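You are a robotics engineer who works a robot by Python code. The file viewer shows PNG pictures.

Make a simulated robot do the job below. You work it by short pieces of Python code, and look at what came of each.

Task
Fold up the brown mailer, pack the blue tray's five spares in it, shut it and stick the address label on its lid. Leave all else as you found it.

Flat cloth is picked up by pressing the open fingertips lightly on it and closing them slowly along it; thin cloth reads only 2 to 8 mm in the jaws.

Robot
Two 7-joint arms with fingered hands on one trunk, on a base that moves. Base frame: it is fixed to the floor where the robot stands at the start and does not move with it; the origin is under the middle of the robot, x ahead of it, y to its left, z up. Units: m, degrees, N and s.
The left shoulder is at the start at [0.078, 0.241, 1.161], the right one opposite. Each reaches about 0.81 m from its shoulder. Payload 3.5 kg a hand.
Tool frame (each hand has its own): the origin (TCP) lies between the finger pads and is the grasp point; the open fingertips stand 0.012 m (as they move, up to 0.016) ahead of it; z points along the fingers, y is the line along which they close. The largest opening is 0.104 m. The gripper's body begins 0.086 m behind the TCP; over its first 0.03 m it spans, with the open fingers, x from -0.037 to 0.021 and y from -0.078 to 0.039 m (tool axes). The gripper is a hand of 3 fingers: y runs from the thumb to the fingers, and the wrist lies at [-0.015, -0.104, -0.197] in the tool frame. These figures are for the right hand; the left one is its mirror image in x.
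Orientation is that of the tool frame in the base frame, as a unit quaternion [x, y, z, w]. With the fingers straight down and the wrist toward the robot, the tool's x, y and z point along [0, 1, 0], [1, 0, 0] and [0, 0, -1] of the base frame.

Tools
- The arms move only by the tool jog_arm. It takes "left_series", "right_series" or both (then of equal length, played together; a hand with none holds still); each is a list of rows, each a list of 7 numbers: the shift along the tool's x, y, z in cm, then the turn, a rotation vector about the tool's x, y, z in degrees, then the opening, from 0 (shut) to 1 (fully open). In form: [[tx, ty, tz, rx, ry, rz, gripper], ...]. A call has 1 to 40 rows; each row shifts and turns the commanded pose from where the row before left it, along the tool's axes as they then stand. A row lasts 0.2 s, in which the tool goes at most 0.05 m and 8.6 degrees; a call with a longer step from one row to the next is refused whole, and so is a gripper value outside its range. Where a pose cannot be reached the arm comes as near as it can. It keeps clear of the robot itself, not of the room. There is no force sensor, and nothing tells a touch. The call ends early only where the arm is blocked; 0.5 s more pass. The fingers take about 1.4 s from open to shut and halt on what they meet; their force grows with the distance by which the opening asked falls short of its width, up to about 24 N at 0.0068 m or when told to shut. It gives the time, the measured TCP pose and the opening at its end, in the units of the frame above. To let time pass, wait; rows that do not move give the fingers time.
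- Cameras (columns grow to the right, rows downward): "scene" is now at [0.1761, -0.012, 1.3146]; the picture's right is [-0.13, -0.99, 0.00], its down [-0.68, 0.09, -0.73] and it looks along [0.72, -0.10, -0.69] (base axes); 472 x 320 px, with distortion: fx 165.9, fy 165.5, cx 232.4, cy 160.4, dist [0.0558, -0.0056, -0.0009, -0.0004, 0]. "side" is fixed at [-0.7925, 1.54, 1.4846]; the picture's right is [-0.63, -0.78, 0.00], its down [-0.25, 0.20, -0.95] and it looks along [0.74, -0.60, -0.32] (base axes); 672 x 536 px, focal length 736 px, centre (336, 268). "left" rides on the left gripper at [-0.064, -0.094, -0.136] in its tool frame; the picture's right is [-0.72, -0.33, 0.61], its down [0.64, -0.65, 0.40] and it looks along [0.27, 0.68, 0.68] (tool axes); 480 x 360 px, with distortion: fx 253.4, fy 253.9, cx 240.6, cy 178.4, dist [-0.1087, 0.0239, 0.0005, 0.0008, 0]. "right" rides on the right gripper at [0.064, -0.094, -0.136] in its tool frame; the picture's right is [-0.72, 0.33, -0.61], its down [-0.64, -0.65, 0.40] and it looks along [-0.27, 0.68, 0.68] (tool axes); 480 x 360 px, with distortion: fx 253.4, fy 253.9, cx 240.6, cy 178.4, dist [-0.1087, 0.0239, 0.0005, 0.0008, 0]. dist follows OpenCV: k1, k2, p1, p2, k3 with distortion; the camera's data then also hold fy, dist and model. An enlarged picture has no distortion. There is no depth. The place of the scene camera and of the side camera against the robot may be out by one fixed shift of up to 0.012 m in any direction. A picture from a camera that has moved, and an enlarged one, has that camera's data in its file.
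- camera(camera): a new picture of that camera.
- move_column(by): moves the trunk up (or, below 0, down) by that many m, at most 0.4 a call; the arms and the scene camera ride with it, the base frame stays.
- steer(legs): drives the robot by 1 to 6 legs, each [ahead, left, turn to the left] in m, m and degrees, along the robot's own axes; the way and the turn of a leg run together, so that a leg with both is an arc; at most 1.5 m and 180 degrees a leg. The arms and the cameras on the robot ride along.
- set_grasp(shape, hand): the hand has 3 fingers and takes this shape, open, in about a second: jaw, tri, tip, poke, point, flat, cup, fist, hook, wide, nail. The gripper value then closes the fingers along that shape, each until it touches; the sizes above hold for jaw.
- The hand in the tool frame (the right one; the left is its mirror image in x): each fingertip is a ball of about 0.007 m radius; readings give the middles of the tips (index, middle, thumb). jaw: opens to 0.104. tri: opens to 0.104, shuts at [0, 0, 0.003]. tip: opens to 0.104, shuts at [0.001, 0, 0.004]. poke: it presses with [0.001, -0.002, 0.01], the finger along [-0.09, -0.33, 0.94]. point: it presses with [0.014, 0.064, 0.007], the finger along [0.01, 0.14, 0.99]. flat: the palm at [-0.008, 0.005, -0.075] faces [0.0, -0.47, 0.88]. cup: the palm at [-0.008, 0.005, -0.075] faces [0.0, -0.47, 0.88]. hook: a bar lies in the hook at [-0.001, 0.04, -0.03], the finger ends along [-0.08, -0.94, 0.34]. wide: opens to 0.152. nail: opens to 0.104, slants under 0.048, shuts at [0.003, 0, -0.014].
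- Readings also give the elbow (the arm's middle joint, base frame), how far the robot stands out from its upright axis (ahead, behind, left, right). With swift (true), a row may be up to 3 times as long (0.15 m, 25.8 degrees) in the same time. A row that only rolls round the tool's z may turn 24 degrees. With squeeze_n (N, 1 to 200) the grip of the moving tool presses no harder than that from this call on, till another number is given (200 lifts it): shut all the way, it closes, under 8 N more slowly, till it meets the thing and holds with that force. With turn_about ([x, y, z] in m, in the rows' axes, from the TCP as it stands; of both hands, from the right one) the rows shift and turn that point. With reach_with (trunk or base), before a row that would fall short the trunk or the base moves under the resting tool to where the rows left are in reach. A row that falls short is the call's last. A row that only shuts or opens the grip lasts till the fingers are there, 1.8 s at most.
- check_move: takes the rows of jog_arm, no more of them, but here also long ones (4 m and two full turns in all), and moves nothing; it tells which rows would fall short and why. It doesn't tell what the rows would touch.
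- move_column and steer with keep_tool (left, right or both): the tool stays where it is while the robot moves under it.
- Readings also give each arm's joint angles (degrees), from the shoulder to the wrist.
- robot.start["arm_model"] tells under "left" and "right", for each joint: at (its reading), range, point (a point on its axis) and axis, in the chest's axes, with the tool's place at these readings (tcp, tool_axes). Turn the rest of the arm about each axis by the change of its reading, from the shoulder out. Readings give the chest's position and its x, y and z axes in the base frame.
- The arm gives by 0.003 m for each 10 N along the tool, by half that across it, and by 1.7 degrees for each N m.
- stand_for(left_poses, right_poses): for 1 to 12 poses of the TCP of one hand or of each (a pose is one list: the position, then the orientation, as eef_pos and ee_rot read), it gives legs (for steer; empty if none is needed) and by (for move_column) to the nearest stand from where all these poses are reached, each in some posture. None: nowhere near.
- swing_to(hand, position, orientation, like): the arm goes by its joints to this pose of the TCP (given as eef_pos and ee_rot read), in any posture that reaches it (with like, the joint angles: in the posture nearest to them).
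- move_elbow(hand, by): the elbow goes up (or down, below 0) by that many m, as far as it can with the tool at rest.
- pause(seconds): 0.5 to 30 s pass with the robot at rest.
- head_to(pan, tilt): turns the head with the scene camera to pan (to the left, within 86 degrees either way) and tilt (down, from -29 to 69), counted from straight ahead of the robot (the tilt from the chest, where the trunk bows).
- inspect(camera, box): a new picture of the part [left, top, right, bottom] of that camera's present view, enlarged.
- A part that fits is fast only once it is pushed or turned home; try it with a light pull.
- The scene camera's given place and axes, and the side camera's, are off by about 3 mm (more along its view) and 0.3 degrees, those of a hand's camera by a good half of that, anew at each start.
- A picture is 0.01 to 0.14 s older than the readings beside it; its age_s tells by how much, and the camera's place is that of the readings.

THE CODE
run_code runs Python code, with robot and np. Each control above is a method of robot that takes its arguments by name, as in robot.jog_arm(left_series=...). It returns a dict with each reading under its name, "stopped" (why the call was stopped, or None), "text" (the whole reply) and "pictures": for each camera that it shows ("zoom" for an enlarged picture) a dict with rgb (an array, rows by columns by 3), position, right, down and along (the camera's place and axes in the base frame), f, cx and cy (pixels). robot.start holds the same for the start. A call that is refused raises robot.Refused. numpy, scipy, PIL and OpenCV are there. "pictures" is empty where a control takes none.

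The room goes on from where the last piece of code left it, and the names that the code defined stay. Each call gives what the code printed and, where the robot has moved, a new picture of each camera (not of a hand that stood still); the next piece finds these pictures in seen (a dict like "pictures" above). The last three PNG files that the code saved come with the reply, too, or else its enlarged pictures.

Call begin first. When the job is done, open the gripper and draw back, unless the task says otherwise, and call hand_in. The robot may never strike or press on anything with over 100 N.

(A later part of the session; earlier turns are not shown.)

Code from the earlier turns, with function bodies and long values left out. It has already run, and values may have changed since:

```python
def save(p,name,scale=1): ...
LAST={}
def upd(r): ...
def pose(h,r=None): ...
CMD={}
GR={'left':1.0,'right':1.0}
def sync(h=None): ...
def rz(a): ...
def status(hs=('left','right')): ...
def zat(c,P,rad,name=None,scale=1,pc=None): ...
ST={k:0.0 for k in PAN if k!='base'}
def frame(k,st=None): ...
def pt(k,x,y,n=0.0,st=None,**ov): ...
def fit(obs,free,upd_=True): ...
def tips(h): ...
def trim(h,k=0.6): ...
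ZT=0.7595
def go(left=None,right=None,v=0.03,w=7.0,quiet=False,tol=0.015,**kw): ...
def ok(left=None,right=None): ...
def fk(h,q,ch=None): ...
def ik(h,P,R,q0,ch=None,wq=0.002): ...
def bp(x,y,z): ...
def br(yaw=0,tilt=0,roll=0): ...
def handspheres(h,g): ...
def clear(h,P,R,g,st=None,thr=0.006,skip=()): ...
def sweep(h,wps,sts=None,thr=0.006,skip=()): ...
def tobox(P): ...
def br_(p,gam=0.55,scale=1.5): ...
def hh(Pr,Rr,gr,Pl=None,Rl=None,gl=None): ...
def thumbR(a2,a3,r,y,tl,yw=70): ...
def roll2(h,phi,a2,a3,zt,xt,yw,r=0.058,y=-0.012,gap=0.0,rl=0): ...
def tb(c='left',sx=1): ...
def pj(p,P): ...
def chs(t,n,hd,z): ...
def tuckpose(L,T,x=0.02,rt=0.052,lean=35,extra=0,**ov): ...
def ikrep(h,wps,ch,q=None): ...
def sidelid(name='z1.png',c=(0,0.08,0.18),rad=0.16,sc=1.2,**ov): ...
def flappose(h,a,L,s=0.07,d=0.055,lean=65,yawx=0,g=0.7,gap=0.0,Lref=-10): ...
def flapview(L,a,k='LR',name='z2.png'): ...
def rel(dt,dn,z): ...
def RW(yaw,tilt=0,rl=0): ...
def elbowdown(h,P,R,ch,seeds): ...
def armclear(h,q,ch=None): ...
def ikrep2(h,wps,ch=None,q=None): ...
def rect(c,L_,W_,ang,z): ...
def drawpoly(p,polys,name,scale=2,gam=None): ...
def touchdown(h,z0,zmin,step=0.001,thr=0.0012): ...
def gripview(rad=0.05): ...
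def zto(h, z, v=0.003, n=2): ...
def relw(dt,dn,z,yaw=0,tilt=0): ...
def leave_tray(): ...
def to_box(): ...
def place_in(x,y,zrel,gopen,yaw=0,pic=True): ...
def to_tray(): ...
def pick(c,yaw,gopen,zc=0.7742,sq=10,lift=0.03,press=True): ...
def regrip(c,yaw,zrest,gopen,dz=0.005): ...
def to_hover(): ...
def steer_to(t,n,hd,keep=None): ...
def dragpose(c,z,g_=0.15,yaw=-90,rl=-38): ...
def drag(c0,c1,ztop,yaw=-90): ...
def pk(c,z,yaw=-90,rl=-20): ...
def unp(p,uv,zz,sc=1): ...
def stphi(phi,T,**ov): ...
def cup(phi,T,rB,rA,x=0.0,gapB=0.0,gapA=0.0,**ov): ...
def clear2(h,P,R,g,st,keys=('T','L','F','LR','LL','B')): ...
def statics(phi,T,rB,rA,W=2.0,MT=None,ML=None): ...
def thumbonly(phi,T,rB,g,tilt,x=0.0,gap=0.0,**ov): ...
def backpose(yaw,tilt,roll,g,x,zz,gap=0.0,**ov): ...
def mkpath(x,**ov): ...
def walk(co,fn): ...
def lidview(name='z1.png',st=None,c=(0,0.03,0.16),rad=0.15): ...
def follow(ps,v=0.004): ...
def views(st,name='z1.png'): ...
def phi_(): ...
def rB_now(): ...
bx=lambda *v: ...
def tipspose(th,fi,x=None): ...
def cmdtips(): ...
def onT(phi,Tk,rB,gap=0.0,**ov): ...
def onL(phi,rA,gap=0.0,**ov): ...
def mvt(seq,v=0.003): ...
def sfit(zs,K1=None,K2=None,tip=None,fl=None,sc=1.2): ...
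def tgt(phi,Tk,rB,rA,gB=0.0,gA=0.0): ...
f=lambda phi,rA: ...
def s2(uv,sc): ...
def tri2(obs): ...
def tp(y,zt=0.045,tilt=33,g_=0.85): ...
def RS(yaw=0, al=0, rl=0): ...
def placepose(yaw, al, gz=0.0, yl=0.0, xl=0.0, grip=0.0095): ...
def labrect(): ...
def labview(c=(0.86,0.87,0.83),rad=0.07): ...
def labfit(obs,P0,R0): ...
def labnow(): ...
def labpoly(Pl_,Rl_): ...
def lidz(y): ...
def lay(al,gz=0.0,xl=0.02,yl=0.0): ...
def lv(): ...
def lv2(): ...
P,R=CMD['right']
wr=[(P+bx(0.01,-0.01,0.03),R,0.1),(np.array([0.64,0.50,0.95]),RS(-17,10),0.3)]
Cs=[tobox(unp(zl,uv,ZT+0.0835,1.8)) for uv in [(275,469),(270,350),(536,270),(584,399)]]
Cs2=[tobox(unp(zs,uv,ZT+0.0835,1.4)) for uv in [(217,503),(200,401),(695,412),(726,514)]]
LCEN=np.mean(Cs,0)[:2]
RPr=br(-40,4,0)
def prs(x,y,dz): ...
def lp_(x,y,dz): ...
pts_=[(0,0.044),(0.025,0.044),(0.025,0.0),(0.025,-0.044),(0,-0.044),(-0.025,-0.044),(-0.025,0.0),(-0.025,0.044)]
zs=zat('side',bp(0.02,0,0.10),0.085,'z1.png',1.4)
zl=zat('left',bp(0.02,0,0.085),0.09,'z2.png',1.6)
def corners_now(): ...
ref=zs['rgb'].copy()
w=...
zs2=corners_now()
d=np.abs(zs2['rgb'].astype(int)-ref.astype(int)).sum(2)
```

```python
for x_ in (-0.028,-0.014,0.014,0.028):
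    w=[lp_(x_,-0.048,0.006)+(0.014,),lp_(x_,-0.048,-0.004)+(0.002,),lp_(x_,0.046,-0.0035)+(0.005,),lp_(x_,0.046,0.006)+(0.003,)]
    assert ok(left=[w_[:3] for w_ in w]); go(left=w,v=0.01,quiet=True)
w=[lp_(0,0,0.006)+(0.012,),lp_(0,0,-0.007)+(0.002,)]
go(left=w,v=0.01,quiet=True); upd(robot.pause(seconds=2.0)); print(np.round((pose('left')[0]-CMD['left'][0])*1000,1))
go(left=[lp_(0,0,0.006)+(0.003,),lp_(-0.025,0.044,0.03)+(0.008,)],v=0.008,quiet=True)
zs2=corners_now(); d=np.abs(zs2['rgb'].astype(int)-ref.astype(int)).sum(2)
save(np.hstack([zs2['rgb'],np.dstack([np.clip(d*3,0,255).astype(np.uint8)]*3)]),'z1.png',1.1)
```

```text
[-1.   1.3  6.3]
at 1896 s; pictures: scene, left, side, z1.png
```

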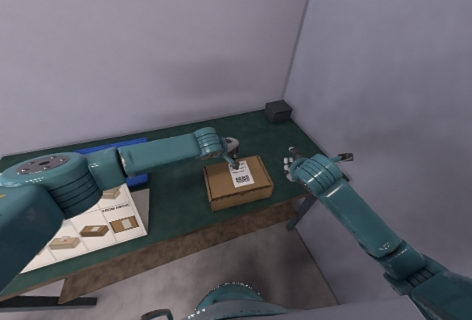

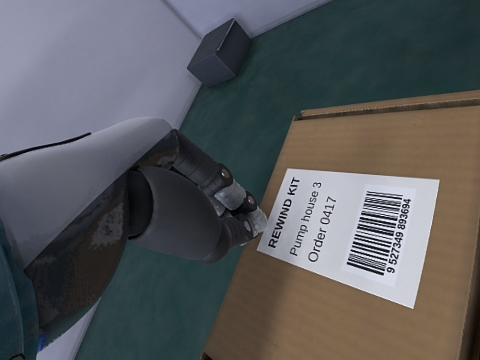

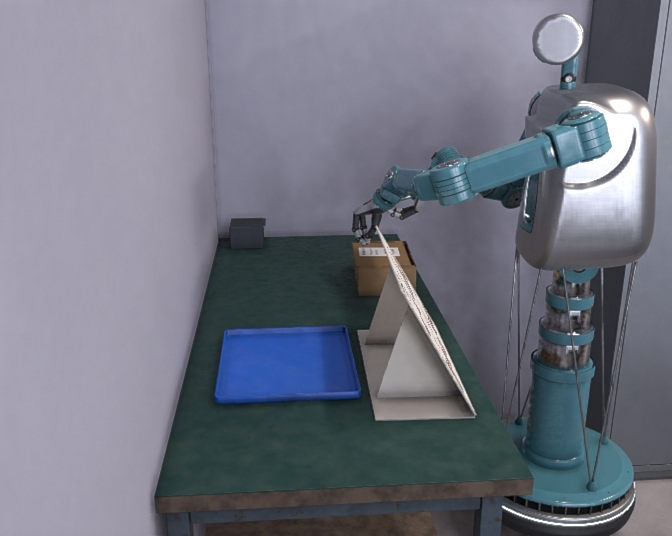

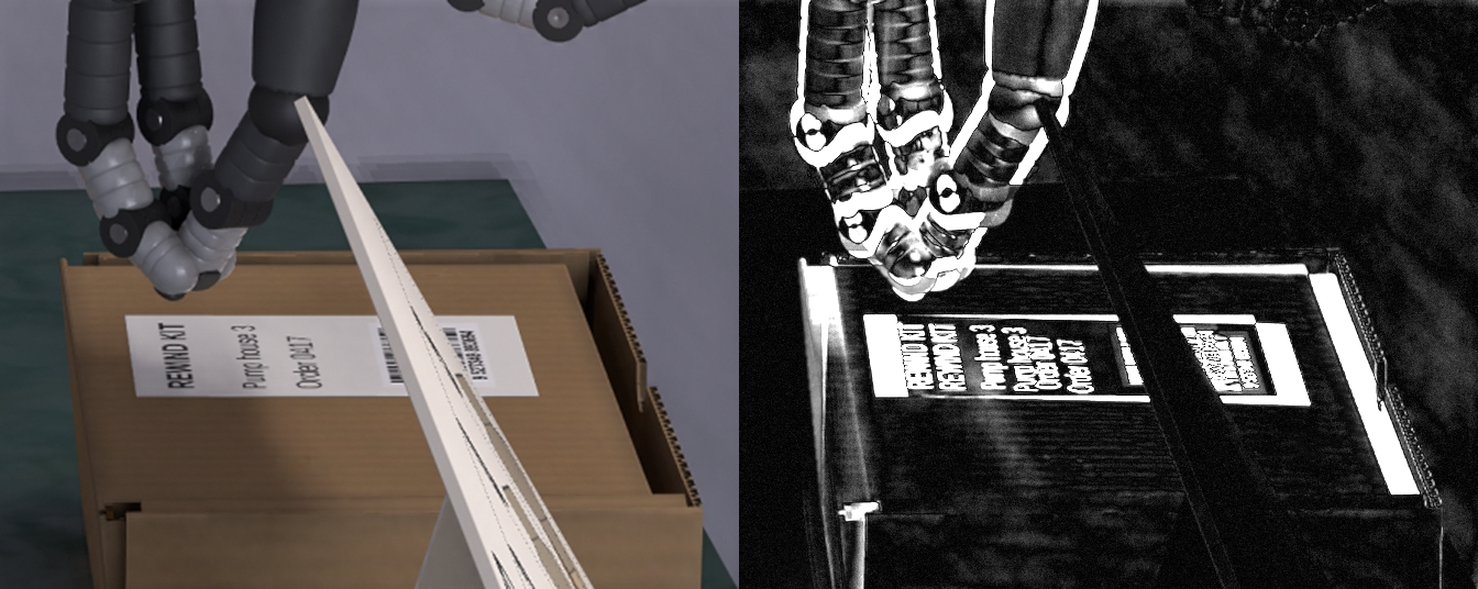

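```python
w=[(bp(-0.06,0.06,0.17),br(-50,4,-4),0.0),(np.array([0.31,0.63,0.95]),RW(-65,5,-8),0.0)]
ikrep2('left',w); assert ok(left=w); go(left=w,v=0.015,w=4)
zs=zat('side',bp(0,0,0.05),0.11); save(br_(zs,scale=1.4),'z1.png')
zl=zat('left',bp(-0.02,0.0,0.06),0.13); save(br_(zl,scale=1.9),'z2.png')
zb=zat('scene',bp(0,0,0.08),0.13); save(br_(zb,scale=1.9),'z3.png')
```

```text
[ 80  20 -88  82  61 -45  27] 0.0012 elb [0.039 0.441 1.15 ] wr [0.295 0.551 1.117] sign,wall (np.float64(0.112), np.float64(0.424))
   [ 75  31 -73  77  90 -52 -17] 0.0021 elb [-0.021  0.426  1.14 ] wr [0.183 0.617 1.133] sign,wall (np.float64(0.066), np.float64(0.358))
left pos [0.3076 0.6308 0.9471] err mm [-2.4  0.8 -2.9] rot err [ 0.1 -0.1  0. ] w 0.0 elbow [-0.025  0.43   1.156] q [78.9, 32.3, -81.0, 76.3, 95.7, -47.2, -18.0]
at 1899 s; pictures: scene, left, side, z1.png, z2.png, z3.png
```

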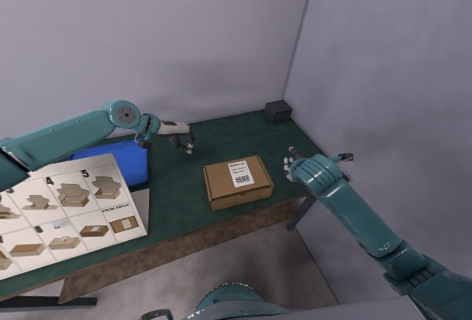

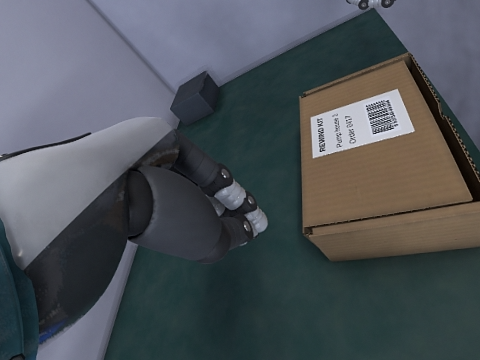

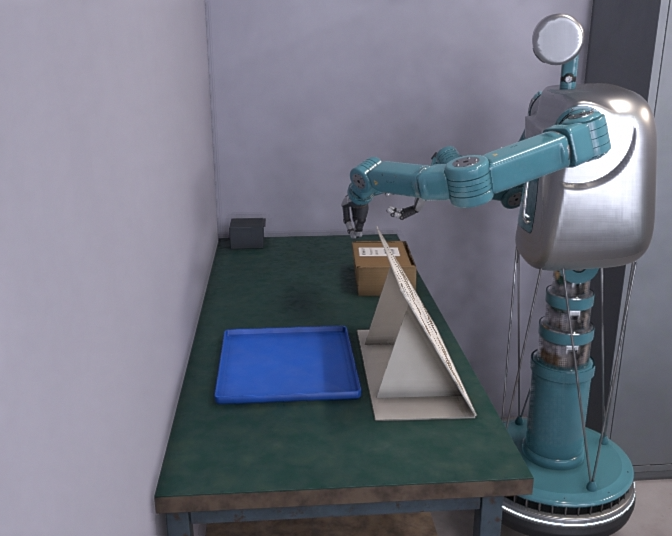

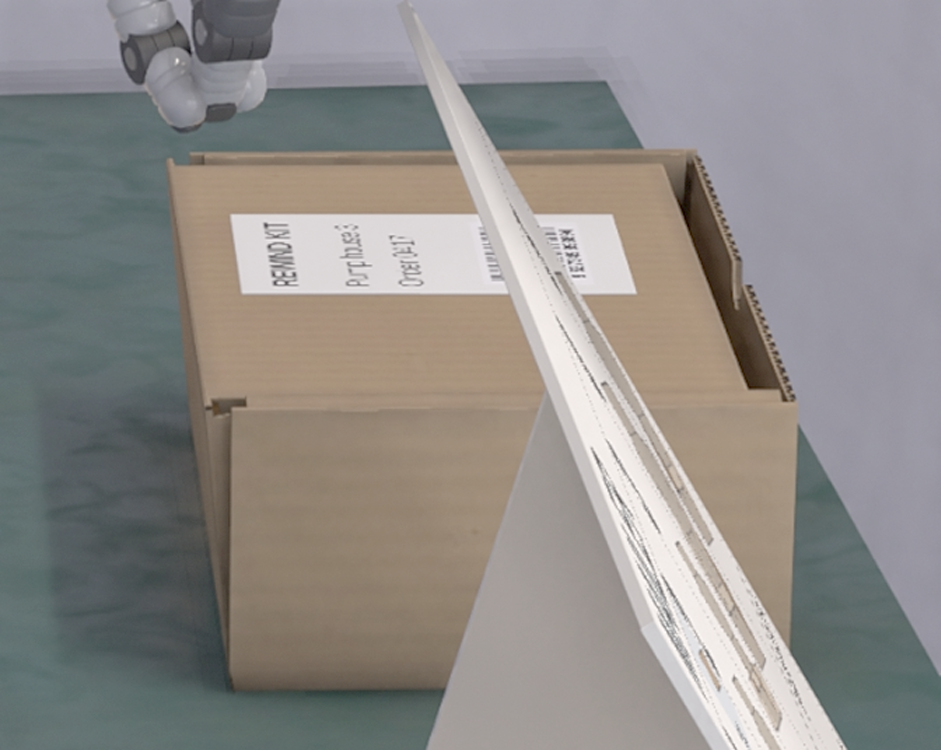

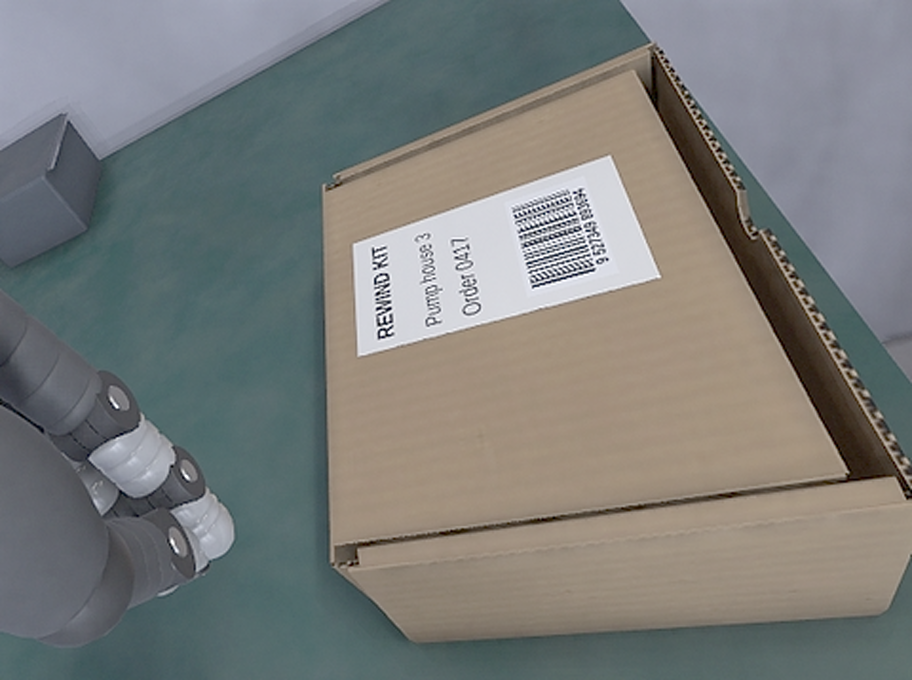

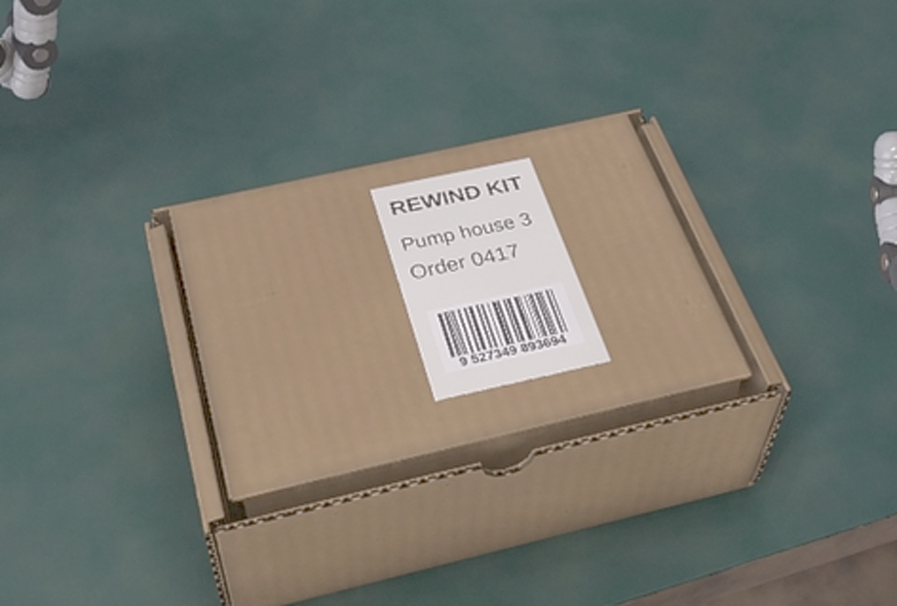

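```python
st_keep=dict(ST)
fit([(zs,1.4,170,161,'B',0.117,0.158),(zs,1.4,207,409,'B',-0.117,0.158),(zl,1.9,324,186,'B',0.117,0.158),(zl,1.9,333,566,'B',-0.117,0.158)],['B'])
ST['L']=180-ST['B']+0.3; ST['T']=84
XF=0.0
def frontpose(gap,zz=0.066,al=25):
    R=rz(ST['yaw'])@RS(-12,al); nm,Cs_,rs=handspheres('right',0.0); Xs=Cs_@R.T; n_=bx(0,1,0)
    lead=(Xs@n_+rs); i=lead.argmax()
    return pt('F',XF,-0.076-zz,-(0.0012+rs[i]+gap))-Xs[i],R,0.0
def hookpose(gap,yaw=-12,tilt=-19,g_=0.8,zz=0.067,**ov):
    st=dict(ST,**ov); R=br(yaw,tilt,0); nm,Cs_,rs=handspheres('left',g_); Xs=Cs_@R.T; Rk,o=frame('B',st); n_=-Rk[:,2]
    idx=[9,18]; d=Xs[idx]@n_-rs[idx]; i=idx[int(d.argmin())]
    return pt('B',XF,0.076+zz,-(0.0012+rs[i]+gap),st=st)-Xs[i],R,g_
fp=frontpose(0.001); print(np.round(tobox(fp[0]),4),clear('right',*fp,thr=0.03))
for yaw,tilt,g_ in [(-12,-19,0.8),(-25,-17,0.9),(-35,-19,0.8)]:
    hp=hookpose(0.001,yaw,tilt,g_); print(yaw,tilt,g_,np.round(tobox(hp[0]),4),clear2('left',*hp,ST,keys=('B','L')),hh(*fp,*hp))
    for (t,n,hd) in [(0.33,0.085,-12),(0.34,0.09,-16)]:
        ch=chs(t,n,hd,1.233); q,e=ik('left',hp[0],hp[1],np.array(LAST['left_joint angles']),ch); q2,e2=ik('right',fp[0],fp[1],np.array([21,5,-43,115,-12,-105,-135.]),ch)
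        print('   L',np.round(q),round(e,3),armclear('left',q,ch)[0],' R',np.round(q2),round(e2,3),np.round(fk('right',q2,ch)[2][5],3))
```

```text
{'B': 82.4844} res mm [-1.5 -0.5  0.1 -1.9  1.   2.9  1.8  0.3]
[-0.0006 -0.0907  0.0631] {'F': (np.float64(0.7), 'th0'), 'L': (np.float64(16.8), 'th0'), 'T': (np.float64(11.8), 'th0')}
-12 -19 0.8 [-0.0149  0.0531  0.0853] {'B': (1.0, 2.1, 'ix0'), 'L': (8.1, 2.3, 'ix0')} (84.8, 'th0', 'th0')
   L [ 77.   5. -93.  67.  57. -71.  67.] 0.002 0.127  R [  11.    5.  -56.  112.  -20.  -97. -128.] 0.0 [0.397 0.322 0.997]
   L [ 75.  14. -90.  77.  53. -74.  71.] 0.003 0.103  R [  12.    2.  -59.  109.  -20.  -97. -129.] 0.0 [0.397 0.322 0.997]
-25 -17 0.9 [-0.0263  0.0522  0.0854] {'B': (1.0, 0.1, 'ix0'), 'L': (8.2, 0.2, 'ix0')} (90.7, 'th0', 'th0')
   L [ 76.   9. -92.  73.  55. -67.  55.] 0.002 0.113  R [  11.    5.  -56.  112.  -20.  -97. -128.] 0.0 [0.397 0.322 0.997]
   L [ 73.  18. -89.  82.  52. -70.  58.] 0.003 0.094  R [  12.    2.  -59.  109.  -20.  -97. -129.] 0.0 [0.397 0.322 0.997]
-35 -19 0.8 [-0.0298  0.0622  0.0853] {'B': (1.0, 1.3, 'ix0'), 'L': (8.0, 1.5, 'ix0')} (110.8, 'th0', 'th0')
   L [ 79.   8. -95.  67.  65. -62.  40.] 0.002 0.118  R [  11.    5.  -56.  112.  -20.  -97. -128.] 0.0 [0.397 0.322 0.997]
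   L [ 77.  17. -92.  77.  60. -65.  44.] 0.002 0.099  R [  12.    2.  -59.  109.  -20.  -97. -129.] 0.0 [0.397 0.322 0.997]
at 1899 s; pictures: none, as the robot has not moved
```

```python
steer_to(0.335,0.085,-14); sync('left'); sync('right')
fp=frontpose(0.0015)
wr=[(fp[0]+bx(0.08,-0.02,0.10),RS(-15,18),0.0),(fp[0]+bx(0,-0.018,0.05),fp[1],0.0),(fp[0]+bx(0,-0.012,0.0),fp[1],0.0,0.008)]
ikrep('right',wr,None); sweep('right',wr,thr=0.03); assert ok(right=wr+[fp])
go(right=wr,v=0.015,w=4,squeeze_n=200); upd(robot.pause(seconds=0.5)); trim('right',1.0)
go(right=[fp],v=0.003); print([np.round(tobox(t_),4) for t_ in tips('right')])
HK_=dict(yaw=-12,tilt=-23,g_=0.65)
hp=hookpose(0.006,**HK_)
w=[(hp[0]+bx(-0.02,0.004,0.07),hp[1],hp[2]),(hp[0]+bx(0,0.002,0.03),hp[1],hp[2],0.01),hp+(0.005,)]
ikrep2('left',w); sweep('left',w,thr=0.02); print([hh(*pose('right'),0.0,*w_[:3]) for w_ in w]); assert ok(left=[w_[:3] for w_ in w])
go(left=w[:2],v=0.015,w=4,quiet=True); upd(robot.pause(seconds=0.5)); trim('left',1.0); go(left=w[2:],v=0.005)
print([np.round(tobox(t_),4) for t_ in tips('left')])
zs=zat('side',bp(0,0,0.06),0.11); save(br_(zs,scale=1.4),'z1.png')
zl=zat('left',bp(0.0,0.04,0.08),0.09); save(br_(zl,scale=1.7),'z2.png')
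```

```text
base [  0.3337   0.0861 -13.2   ] None []
   [   9   14  -51  137  -21 -108 -137] 0.0009 elb [0.64  0.108 0.935] wr [0.472 0.278 1.08 ]
   [  10    2  -57  120  -23 -107 -133] 0.0004 elb [0.578 0.125 0.931] wr [0.397 0.303 1.047]
   [   8    4  -57  112  -22  -97 -130] 0.0002 elb [0.587 0.115 0.93 ] wr [0.397 0.309 0.997]
sweep right {'F': (13.2, 'th0', 35), 'L': (27.0, 'th0', 34), 'T': (24.2, 'th0', 35)}
HALT None ["right hand out of reach, approached as far as the arm can: row 19 (row 19: the arm would meet the robot's body; short by 0.013 m and 1.0 degrees)"]
right pos [0.4932 0.4249 0.8936] err mm [ 35.2 -10.   71. ] rot err [ 3.2 -0.5 -0.3] w 0.0 elbow [0.625 0.134 0.932] q [13.3, 9.8, -58.5, 128.0, -19.4, -109.6, -130.0]
Traceback (most recent call last):
  File "code349", line 5, in <module>
    go(right=wr,v=0.015,w=4,squeeze_n=200); upd(robot.pause(seconds=0.5)); trim('right',1.0)
    ~~^^^^^^^^^^^^^^^^^^^^^^^^^^^^^^^^^^^^
  File "code35", line 19, in go
    raise Halt()
Halt
at 1905 s; pictures: scene, right, left, side
```

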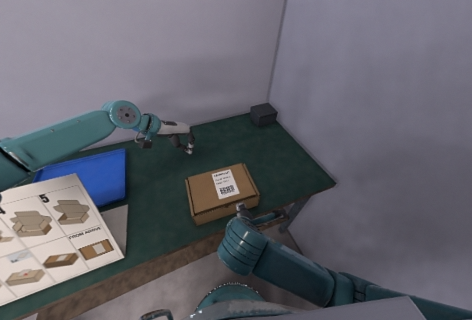

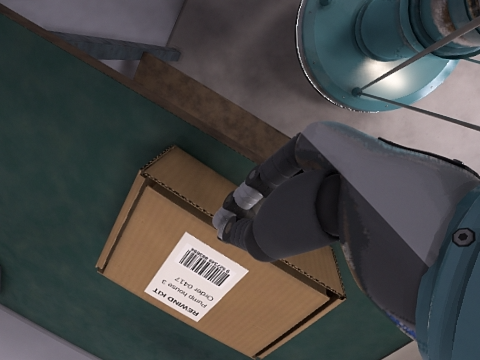

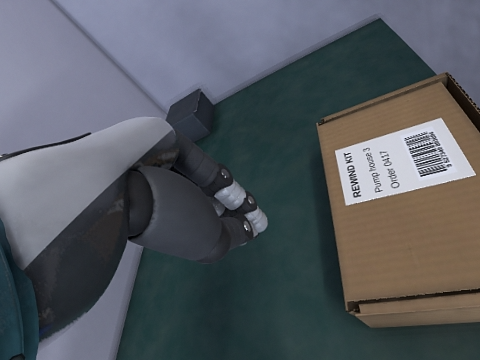

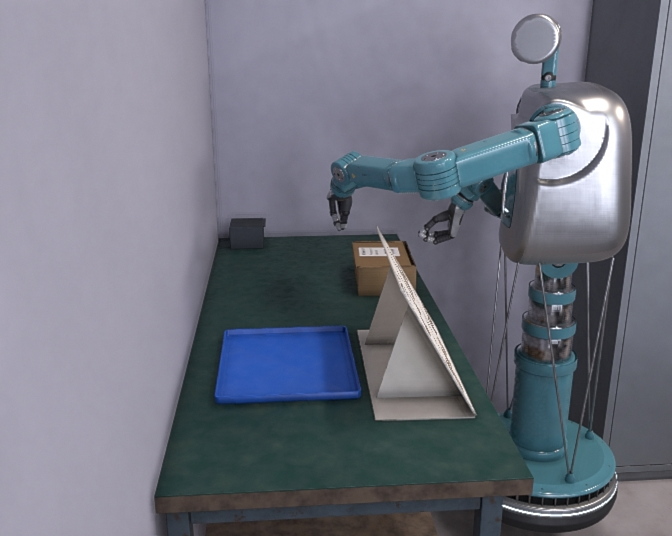

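```python
steer_to(0.325,0.060,-12,keep='right'); sync('left'); sync('right')
upd(robot.move_elbow(hand='right',by=0.07)); sync('right'); status()
wr=[(fp[0]+bx(0,-0.016,0.04),fp[1],0.0),(fp[0]+bx(0,-0.010,0.0),fp[1],0.0,0.008)]
ikrep('right',wr,None); sweep('right',wr,thr=0.03); assert ok(right=wr+[fp])
HK_=dict(yaw=-12,tilt=-23,g_=0.65)
hp=hookpose(0.006,**HK_)
w=[(hp[0]+bx(-0.02,0.004,0.07),hp[1],hp[2]),(hp[0]+bx(0,0.002,0.03),hp[1],hp[2],0.01),hp+(0.005,)]
ikrep2('left',w); sweep('left',w,thr=0.02); assert ok(left=[w_[:3] for w_ in w])
go(right=wr,v=0.012,w=4,squeeze_n=200); upd(robot.pause(seconds=0.5)); trim('right',1.0)
go(right=[fp],v=0.003); print([np.round(tobox(t_),4) for t_ in tips('right')])
print([hh(*pose('right'),0.0,*w_[:3]) for w_ in w])
go(left=w[:2],v=0.015,w=4,quiet=True); upd(robot.pause(seconds=0.5)); trim('left',1.0); go(left=w[2:],v=0.005)
print([np.round(tobox(t_),4) for t_ in tips('left')])
zs=zat('side',bp(0,0,0.06),0.11); save(br_(zs,scale=1.4),'z1.png')
zl=zat('left',bp(0.0,0.04,0.08),0.09); save(br_(zl,scale=1.7),'z2.png')
```

```text
base [  0.3295   0.0586 -12.3   ] None []
left pos [0.3658 0.6381 0.9468] err mm [ 0.   0.1 -0.4] rot err [ 0.1  0.2 -0. ] w 0.0 elbow [0.024 0.451 1.153] q [79.0, 32.2, -81.0, 76.4, 95.6, -47.2, -17.7]
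right pos [0.4915 0.426  0.8949] err mm [0. 0. 0.] rot err [0. 0. 0.] w 0.0 elbow [0.698 0.232 1.011] q [45.3, 21.8, -82.0, 126.0, 10.2, -110.0, -96.1]
   [  44   16  -83  117   11 -107  -96] 0.0002 elb [0.665 0.238 0.997] wr [0.397 0.305 1.037]
   [  42   16  -85  110    8 -100  -95] 0.0002 elb [0.665 0.23  0.99 ] wr [0.397 0.311 0.997]
sweep right {'F': (11.2, 'th0', 9), 'L': (25.3, 'th0', 8), 'T': (22.2, 'th0', 9)}
   [ 88   4 -96  58  75 -72  55] 0.0018 elb [0.173 0.46  1.185] wr [0.413 0.595 1.136] sign,wall (np.float64(0.169), np.float64(0.38))
   [ 84  -2 -97  48  74 -68  53] 0.0005 elb [0.204 0.446 1.162] wr [0.433 0.593 1.096] sign,wall (np.float64(0.174), np.float64(0.382))
   [ 81  -4 -98  44  73 -65  51] 0.0002 elb [0.212 0.439 1.146] wr [0.433 0.591 1.066] sign,wall (np.float64(0.173), np.float64(0.384))
sweep left {'B': (4.8, 'ix0', 21), 'L': (4.8, 'ix0', 21)}
right pos [0.4579 0.4361 0.8229] err mm [-0.2 -0.8  0.3] rot err [ 0.   0.1 -0.3] w 0.0 elbow [0.665 0.228 0.99 ] q [41.9, 15.7, -85.1, 109.8, 8.3, -99.7, -95.1]
right pos [0.4588 0.4469 0.8206] err mm [ 0.3 -0.  -2. ] rot err [-0.   0.1  0.3] w 0.0 elbow [0.664 0.232 0.994] q [42.8, 15.5, -84.6, 108.1, 9.2, -98.2, -96.3]
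[array([ 0.0063, -0.0907,  0.0567]), array([-0.0091, -0.0877,  0.0574]), array([-0.0013, -0.089 ,  0.061 ])]
[(146.6, 'th0', 'th0'), (118.7, 'th0', 'th0'), (105.9, 'th0', 'th0')]
left pos [0.4532 0.6045 0.843 ] err mm [ 0.5 -0.8 -0.9] rot err [ 0.1 -0.3  0.1] w 0.0639 elbow [0.209 0.44  1.143] q [79.3, -3.7, -95.5, 43.7, 70.2, -65.5, 50.9]
[array([0.0011, 0.1003, 0.0644]), array([-0.0161,  0.1033,  0.0633]), array([-0.0206,  0.0278,  0.096 ])]
at 1919 s; pictures: scene, right, left, side, z1.png, z2.png
```

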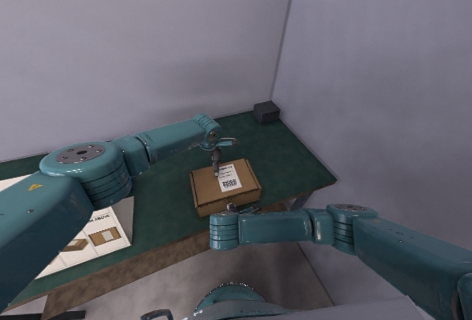

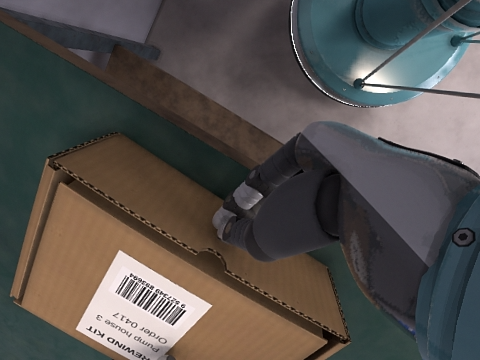

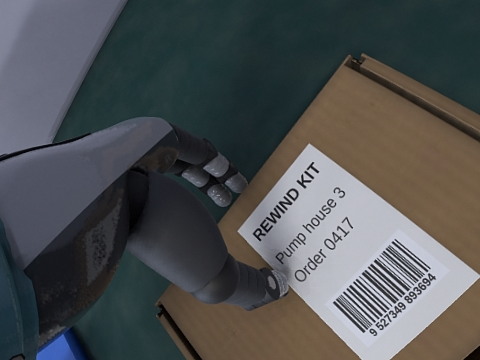

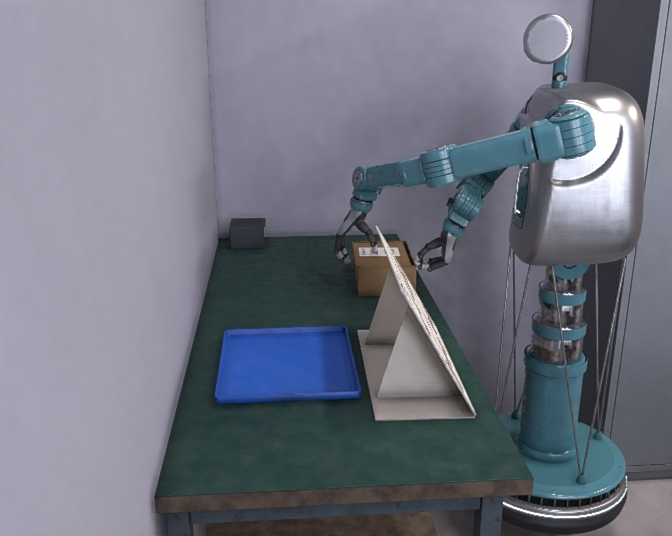

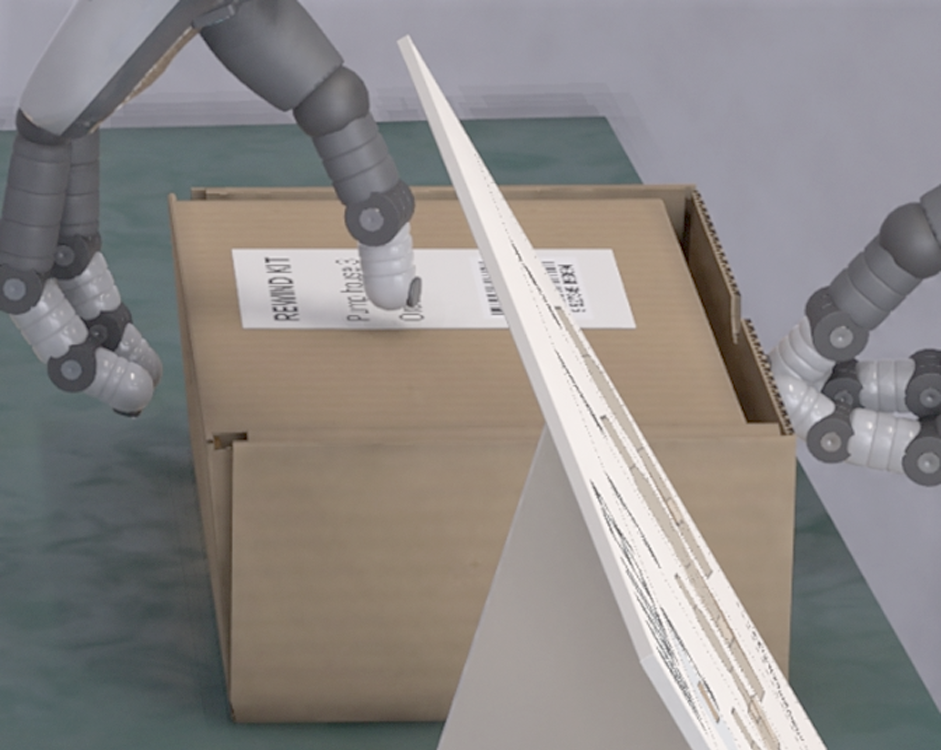

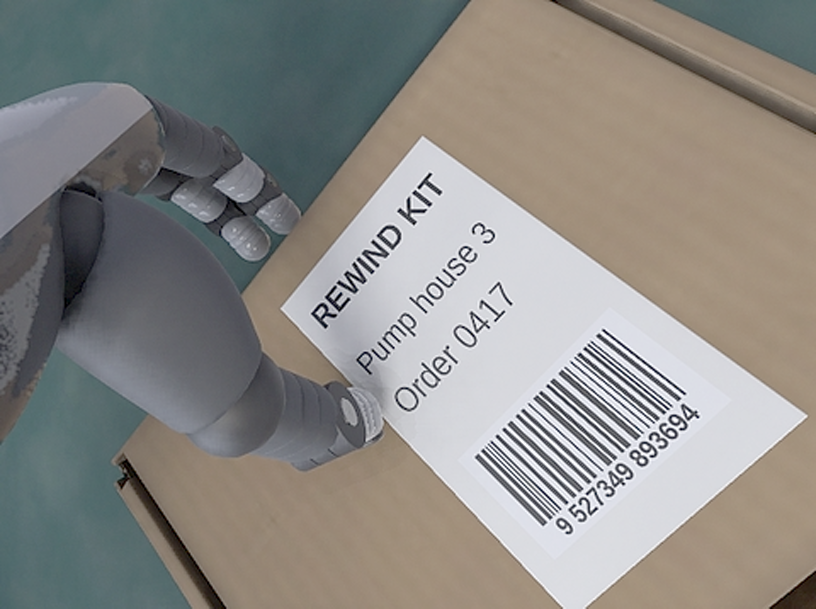

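```python
P,R=CMD['right']; go(right=[(P+bx(0,0.003,0.004),R,0.0)],v=0.002,quiet=True)
P,R=CMD['left']; go(left=[(P+bx(0,-0.004,0.0025),R,GR['left'])],v=0.002,quiet=True)
def rep():
    print('L tips',np.round([tobox(t_)[1] for t_ in tips('left')[:2]],4),'err',np.round((pose('left')[0]-CMD['left'][0])*1000,1),'| R tips',np.round([tobox(t_)[1] for t_ in tips('right')],4),'err',np.round((pose('right')[0]-CMD['right'][0])*1000,1))
rep(); ims=[]
for i in range(4):
    P,R=CMD['left']; go(left=[(P+bx(0,-0.003,0),R,GR['left'])],v=0.0015,quiet=True); rep()
    if i in (1,3): ims.append(br_(zat('side',bp(0,0,0.06),0.11),scale=1.1))
save(np.hstack(ims),'z1.png')
```

```text
L tips [0.0963 0.0993] err [ 1.1 -0.8  0.3] | R tips [-0.0894 -0.0864 -0.0877] err [ 0.  -1.7 -1.5]
L tips [0.093  0.0961] err [-0.4 -1.  -0. ] | R tips [-0.0894 -0.0864 -0.0877] err [ 0.  -1.7 -1.5]
L tips [0.09  0.092] err [ 0.9 -2.2  0.2] | R tips [-0.0894 -0.0864 -0.0877] err [ 0.  -1.7 -1.5]
L tips [0.0856 0.089 ] err [ 0.7 -2.2  1. ] | R tips [-0.0893 -0.0863 -0.0876] err [-0.  -1.6 -1.5]
L tips [0.0843 0.087 ] err [-0.4 -1.1  1.6] | R tips [-0.0893 -0.0863 -0.0876] err [-0.  -1.6 -1.5]
at 1924 s; pictures: scene, right, left, side, z1.png
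```

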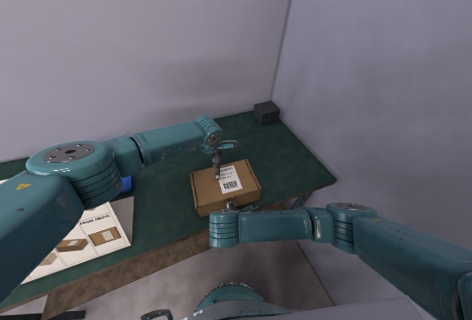

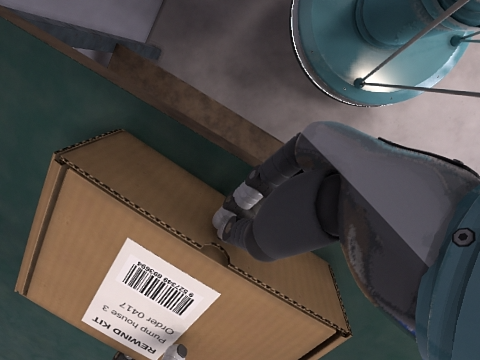

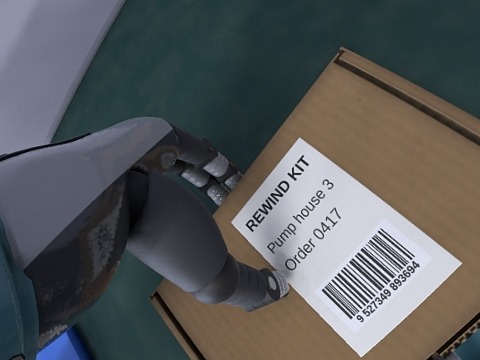

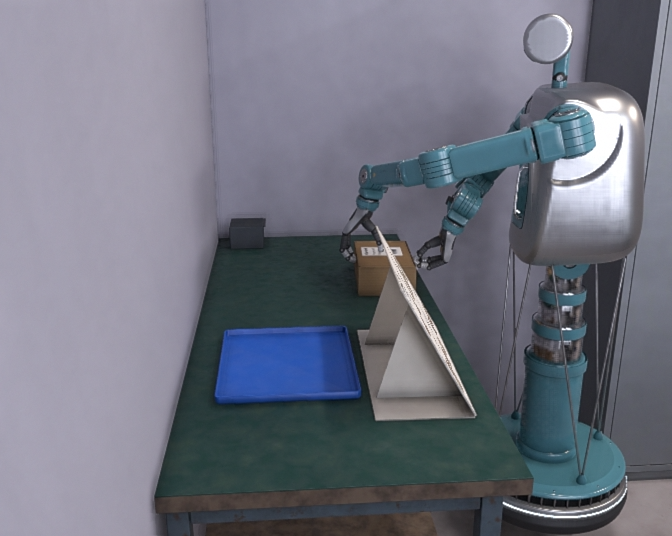

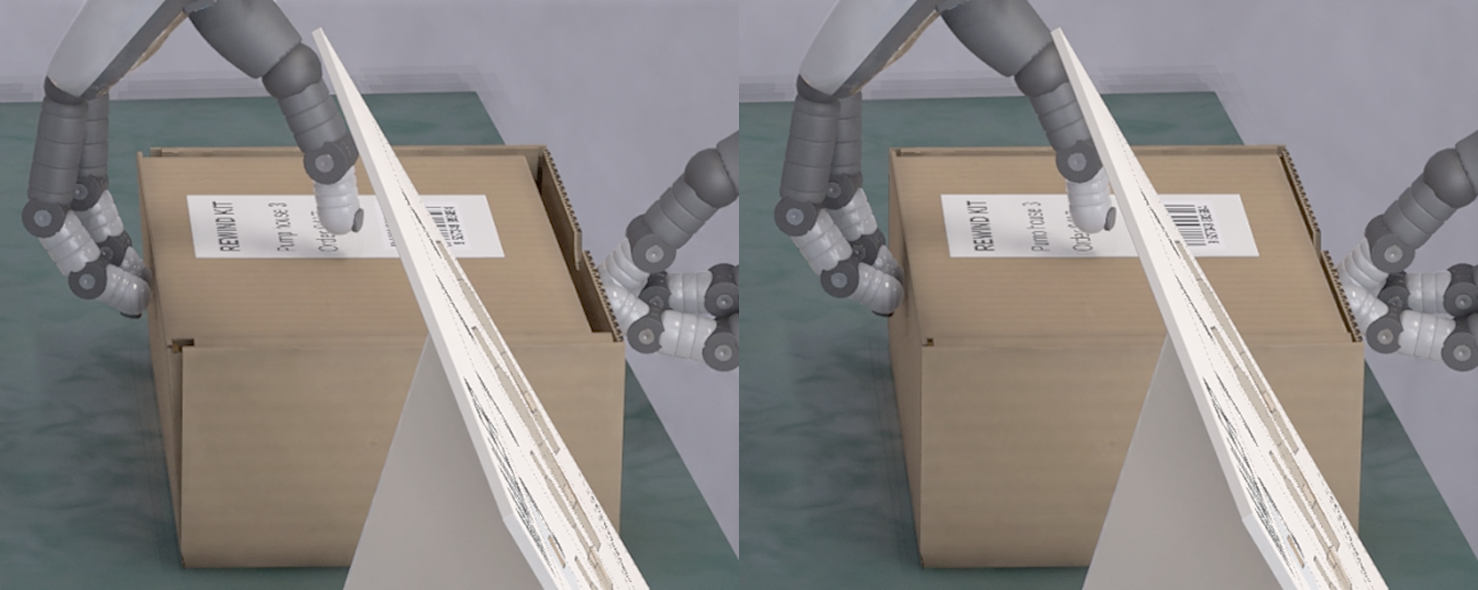

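```python
P,R=CMD['left']; go(left=[(P+bx(0,-0.0015,0),R,GR['left'])],v=0.001,quiet=True); rep(); upd(robot.pause(seconds=1.0))
a=br_(zat('side',bp(0,0,0.06),0.11),scale=1.1)
P,R=CMD['left']; go(left=[(P+bx(0,0.009,0.002),R,GR['left'])],v=0.002,quiet=True)
P,R=CMD['right']; go(right=[(P+bx(0,-0.010,0.0),R,0.0)],v=0.003,quiet=True)
upd(robot.pause(seconds=3.0))
zs=zat('side',bp(0,0,0.06),0.11)
save(np.hstack([a,br_(zs,scale=1.1)]),'z1.png')
zr=zat('right',bp(0,-0.05,0.08),0.12); save(br_(zr,scale=1.8),'z2.png')
```

```text
L tips [0.083  0.0857] err [ 0.3 -1.   0.1] | R tips [-0.0893 -0.0863 -0.0876] err [-0.  -1.6 -1.5]
at 1932 s; pictures: scene, right, left, side, z1.png, z2.png
```

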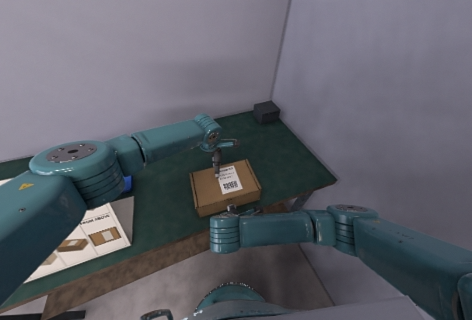

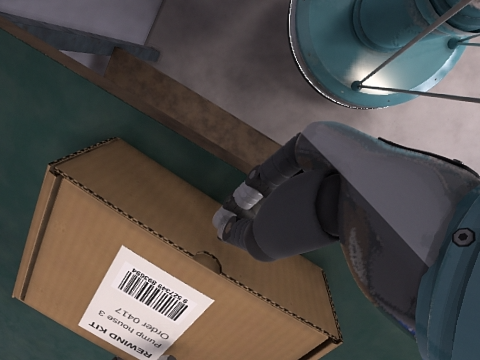

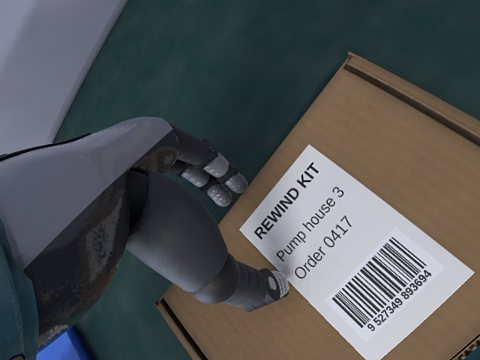

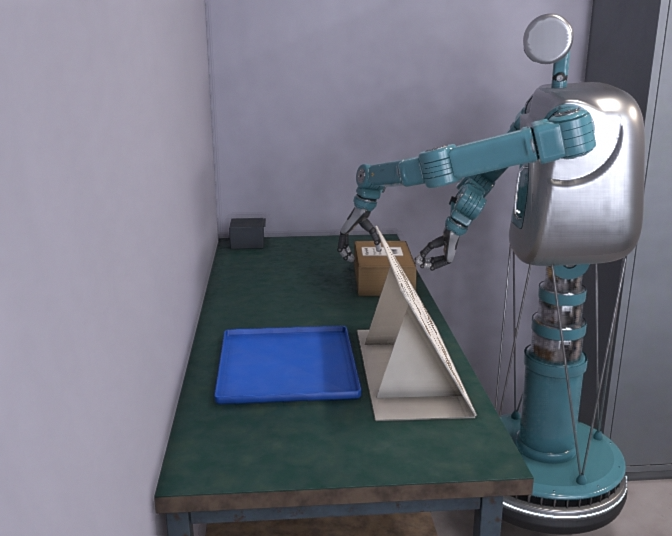

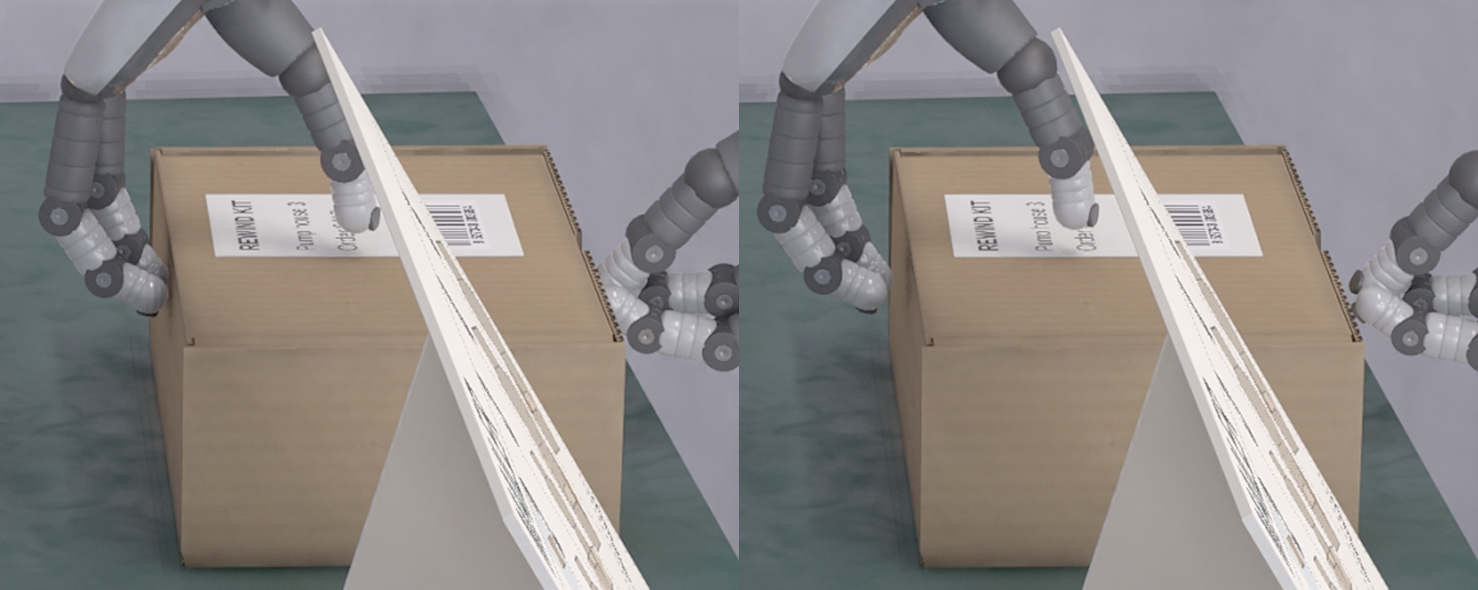

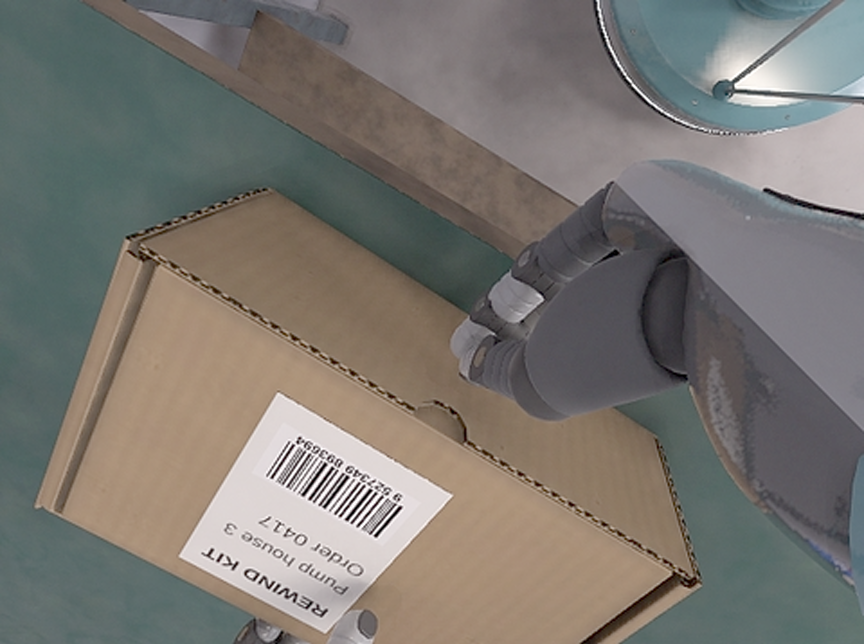

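```python
ST.update(B=90.0,L=90.0,T=90)
P,R=CMD['right']
wr=[(P+bx(0.0,-0.006,0.045),R,0.0),(P+bx(0.10,0.0,0.09),RS(-15,15),0.0),(np.array([0.66,0.48,0.95]),RS(-20,8),0.3)]
ikrep('right',wr,None); sweep('right',wr,thr=0.02); assert ok(right=wr); go(right=wr,v=0.012,w=4)
P,R=CMD['left']
def pf(dy,dz): return (bp(-0.005,-0.048+dy,0.0845+0.0118+dz),br(-35,4,0),0.0)
w=[(P+bx(0,0.002,0.05),R,GR['left']),pf(0.02,0.05),pf(0,0.007)]
ikrep2('left',w); sweep('left',w,thr=0.02); print([hh(*pose('right'),0.3,*w_) for w_ in w]); assert ok(left=w)
go(left=w,v=0.012,w=4,quiet=True); upd(robot.pause(seconds=1.0)); trim('left',1.0)
for dz in (0.001,-0.002,-0.004,-0.006,-0.007):
    go(left=[pf(0.15*dz,dz)],v=0.0015,quiet=True); e=(pose('left')[0]-CMD['left'][0])*1000
    print(dz,np.round(e,1),np.round([tobox(t_)[2] for t_ in tips('left')],4))
    if e[2]>3.0: break
upd(robot.pause(seconds=0.5))
go(left=[pf(-0.001,0.008)+(0.002,),pf(0,0.05)+(0.01,)],v=0.01,quiet=True)
w=[(np.array([0.31,0.60,0.96]),RW(-60,5,-6),0.0)]; ikrep2('left',w); assert ok(left=w); go(left=w,v=0.015,w=4)
zs=zat('side',bp(0,0,0.05),0.11); save(br_(zs,scale=1.4),'z1.png')
zl=zat('left',bp(-0.0,0.0,0.06),0.14); save(br_(zl,scale=1.9),'z2.png')
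zb=zat('scene',bp(0,0,0.07),0.14); save(br_(zb,scale=1.9),'z3.png')
```

```text
[  45   15  -82  117   12 -108  -96] 0.0002 elb [0.665 0.242 1.   ] wr [0.397 0.308 1.046]
   [  46   36  -81  133    7 -103  -97] 0.0005 elb [0.759 0.205 1.034] wr [0.492 0.283 1.066]
   [ 50  51 -74 132  10 -89 -98] 0.0005 elb [0.818 0.171 1.083] wr [0.578 0.316 1.078]
sweep right {'F': (9.6, 'th0', 0), 'L': (11.4, 'th0', 0), 'T': (11.3, 'th0', 0)}
right pos [0.6587 0.4794 0.9482] err mm [-1.3 -0.6 -1.8] rot err [-0.2 -0.2  0.1] w 0.0304 elbow [0.816 0.175 1.083] q [50.4, 50.8, -74.7, 131.3, 9.8, -89.0, -98.1]
   [ 85   0 -93  55  71 -72  56] 0.0002 elb [0.191 0.452 1.17 ] wr [0.433 0.584 1.121] sign,wall (np.float64(0.172), np.float64(0.391))
   [ 78  18 -96 106  31 -69  74] 0.0018 elb [0.098 0.456 1.136] wr [0.373 0.426 1.095] sign,wall (np.float64(0.134), np.float64(0.519))
   [ 73  17 -99 105  24 -68  78] 0.0002 elb [0.101 0.446 1.109] wr [0.372 0.406 1.052] sign,wall (np.float64(0.128), np.float64(0.529))
sweep left {'B': (6.2, 'ix0', 0), 'L': (6.6, 'ix0', 0), 'F': (17.5, 'th0', 19), 'T': (16.2, 'th0', 19)}
[(154.5, 'cuff', 'cam'), (84.8, 'wrist', 'cam'), (93.9, 'wrist', 'cam')]
0.001 [ 0.4  1.3 -0.5] [0.0927 0.0944 0.0954]
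-0.002 [ 1.2  1.5 -0.3] [0.0898 0.0916 0.0926]
-0.004 [-0.1  1.   0.2] [0.0883 0.0901 0.0911]
-0.006 [0.1 1.4 1.9] [0.088  0.0898 0.0911]
-0.007 [1.3 2.2 2.7] [0.0892 0.0896 0.0909]
   [ 79  47 -82  99  81 -44   4] 0.0042 elb [-0.048  0.421  1.167] wr [0.187 0.57  1.145] sign,wall (np.float64(0.091), np.float64(0.405))
left pos [0.3116 0.6025 0.961 ] err mm [1.6 2.5 1. ] rot err [ 0.1 -0.1 -0.2] w 0.0 elbow [-0.04   0.435  1.232] q [99.1, 45.6, -109.8, 99.0, 92.0, -29.8, 4.9]
at 1953 s; pictures: scene, right, left, side, z1.png, z2.png, z3.png
```

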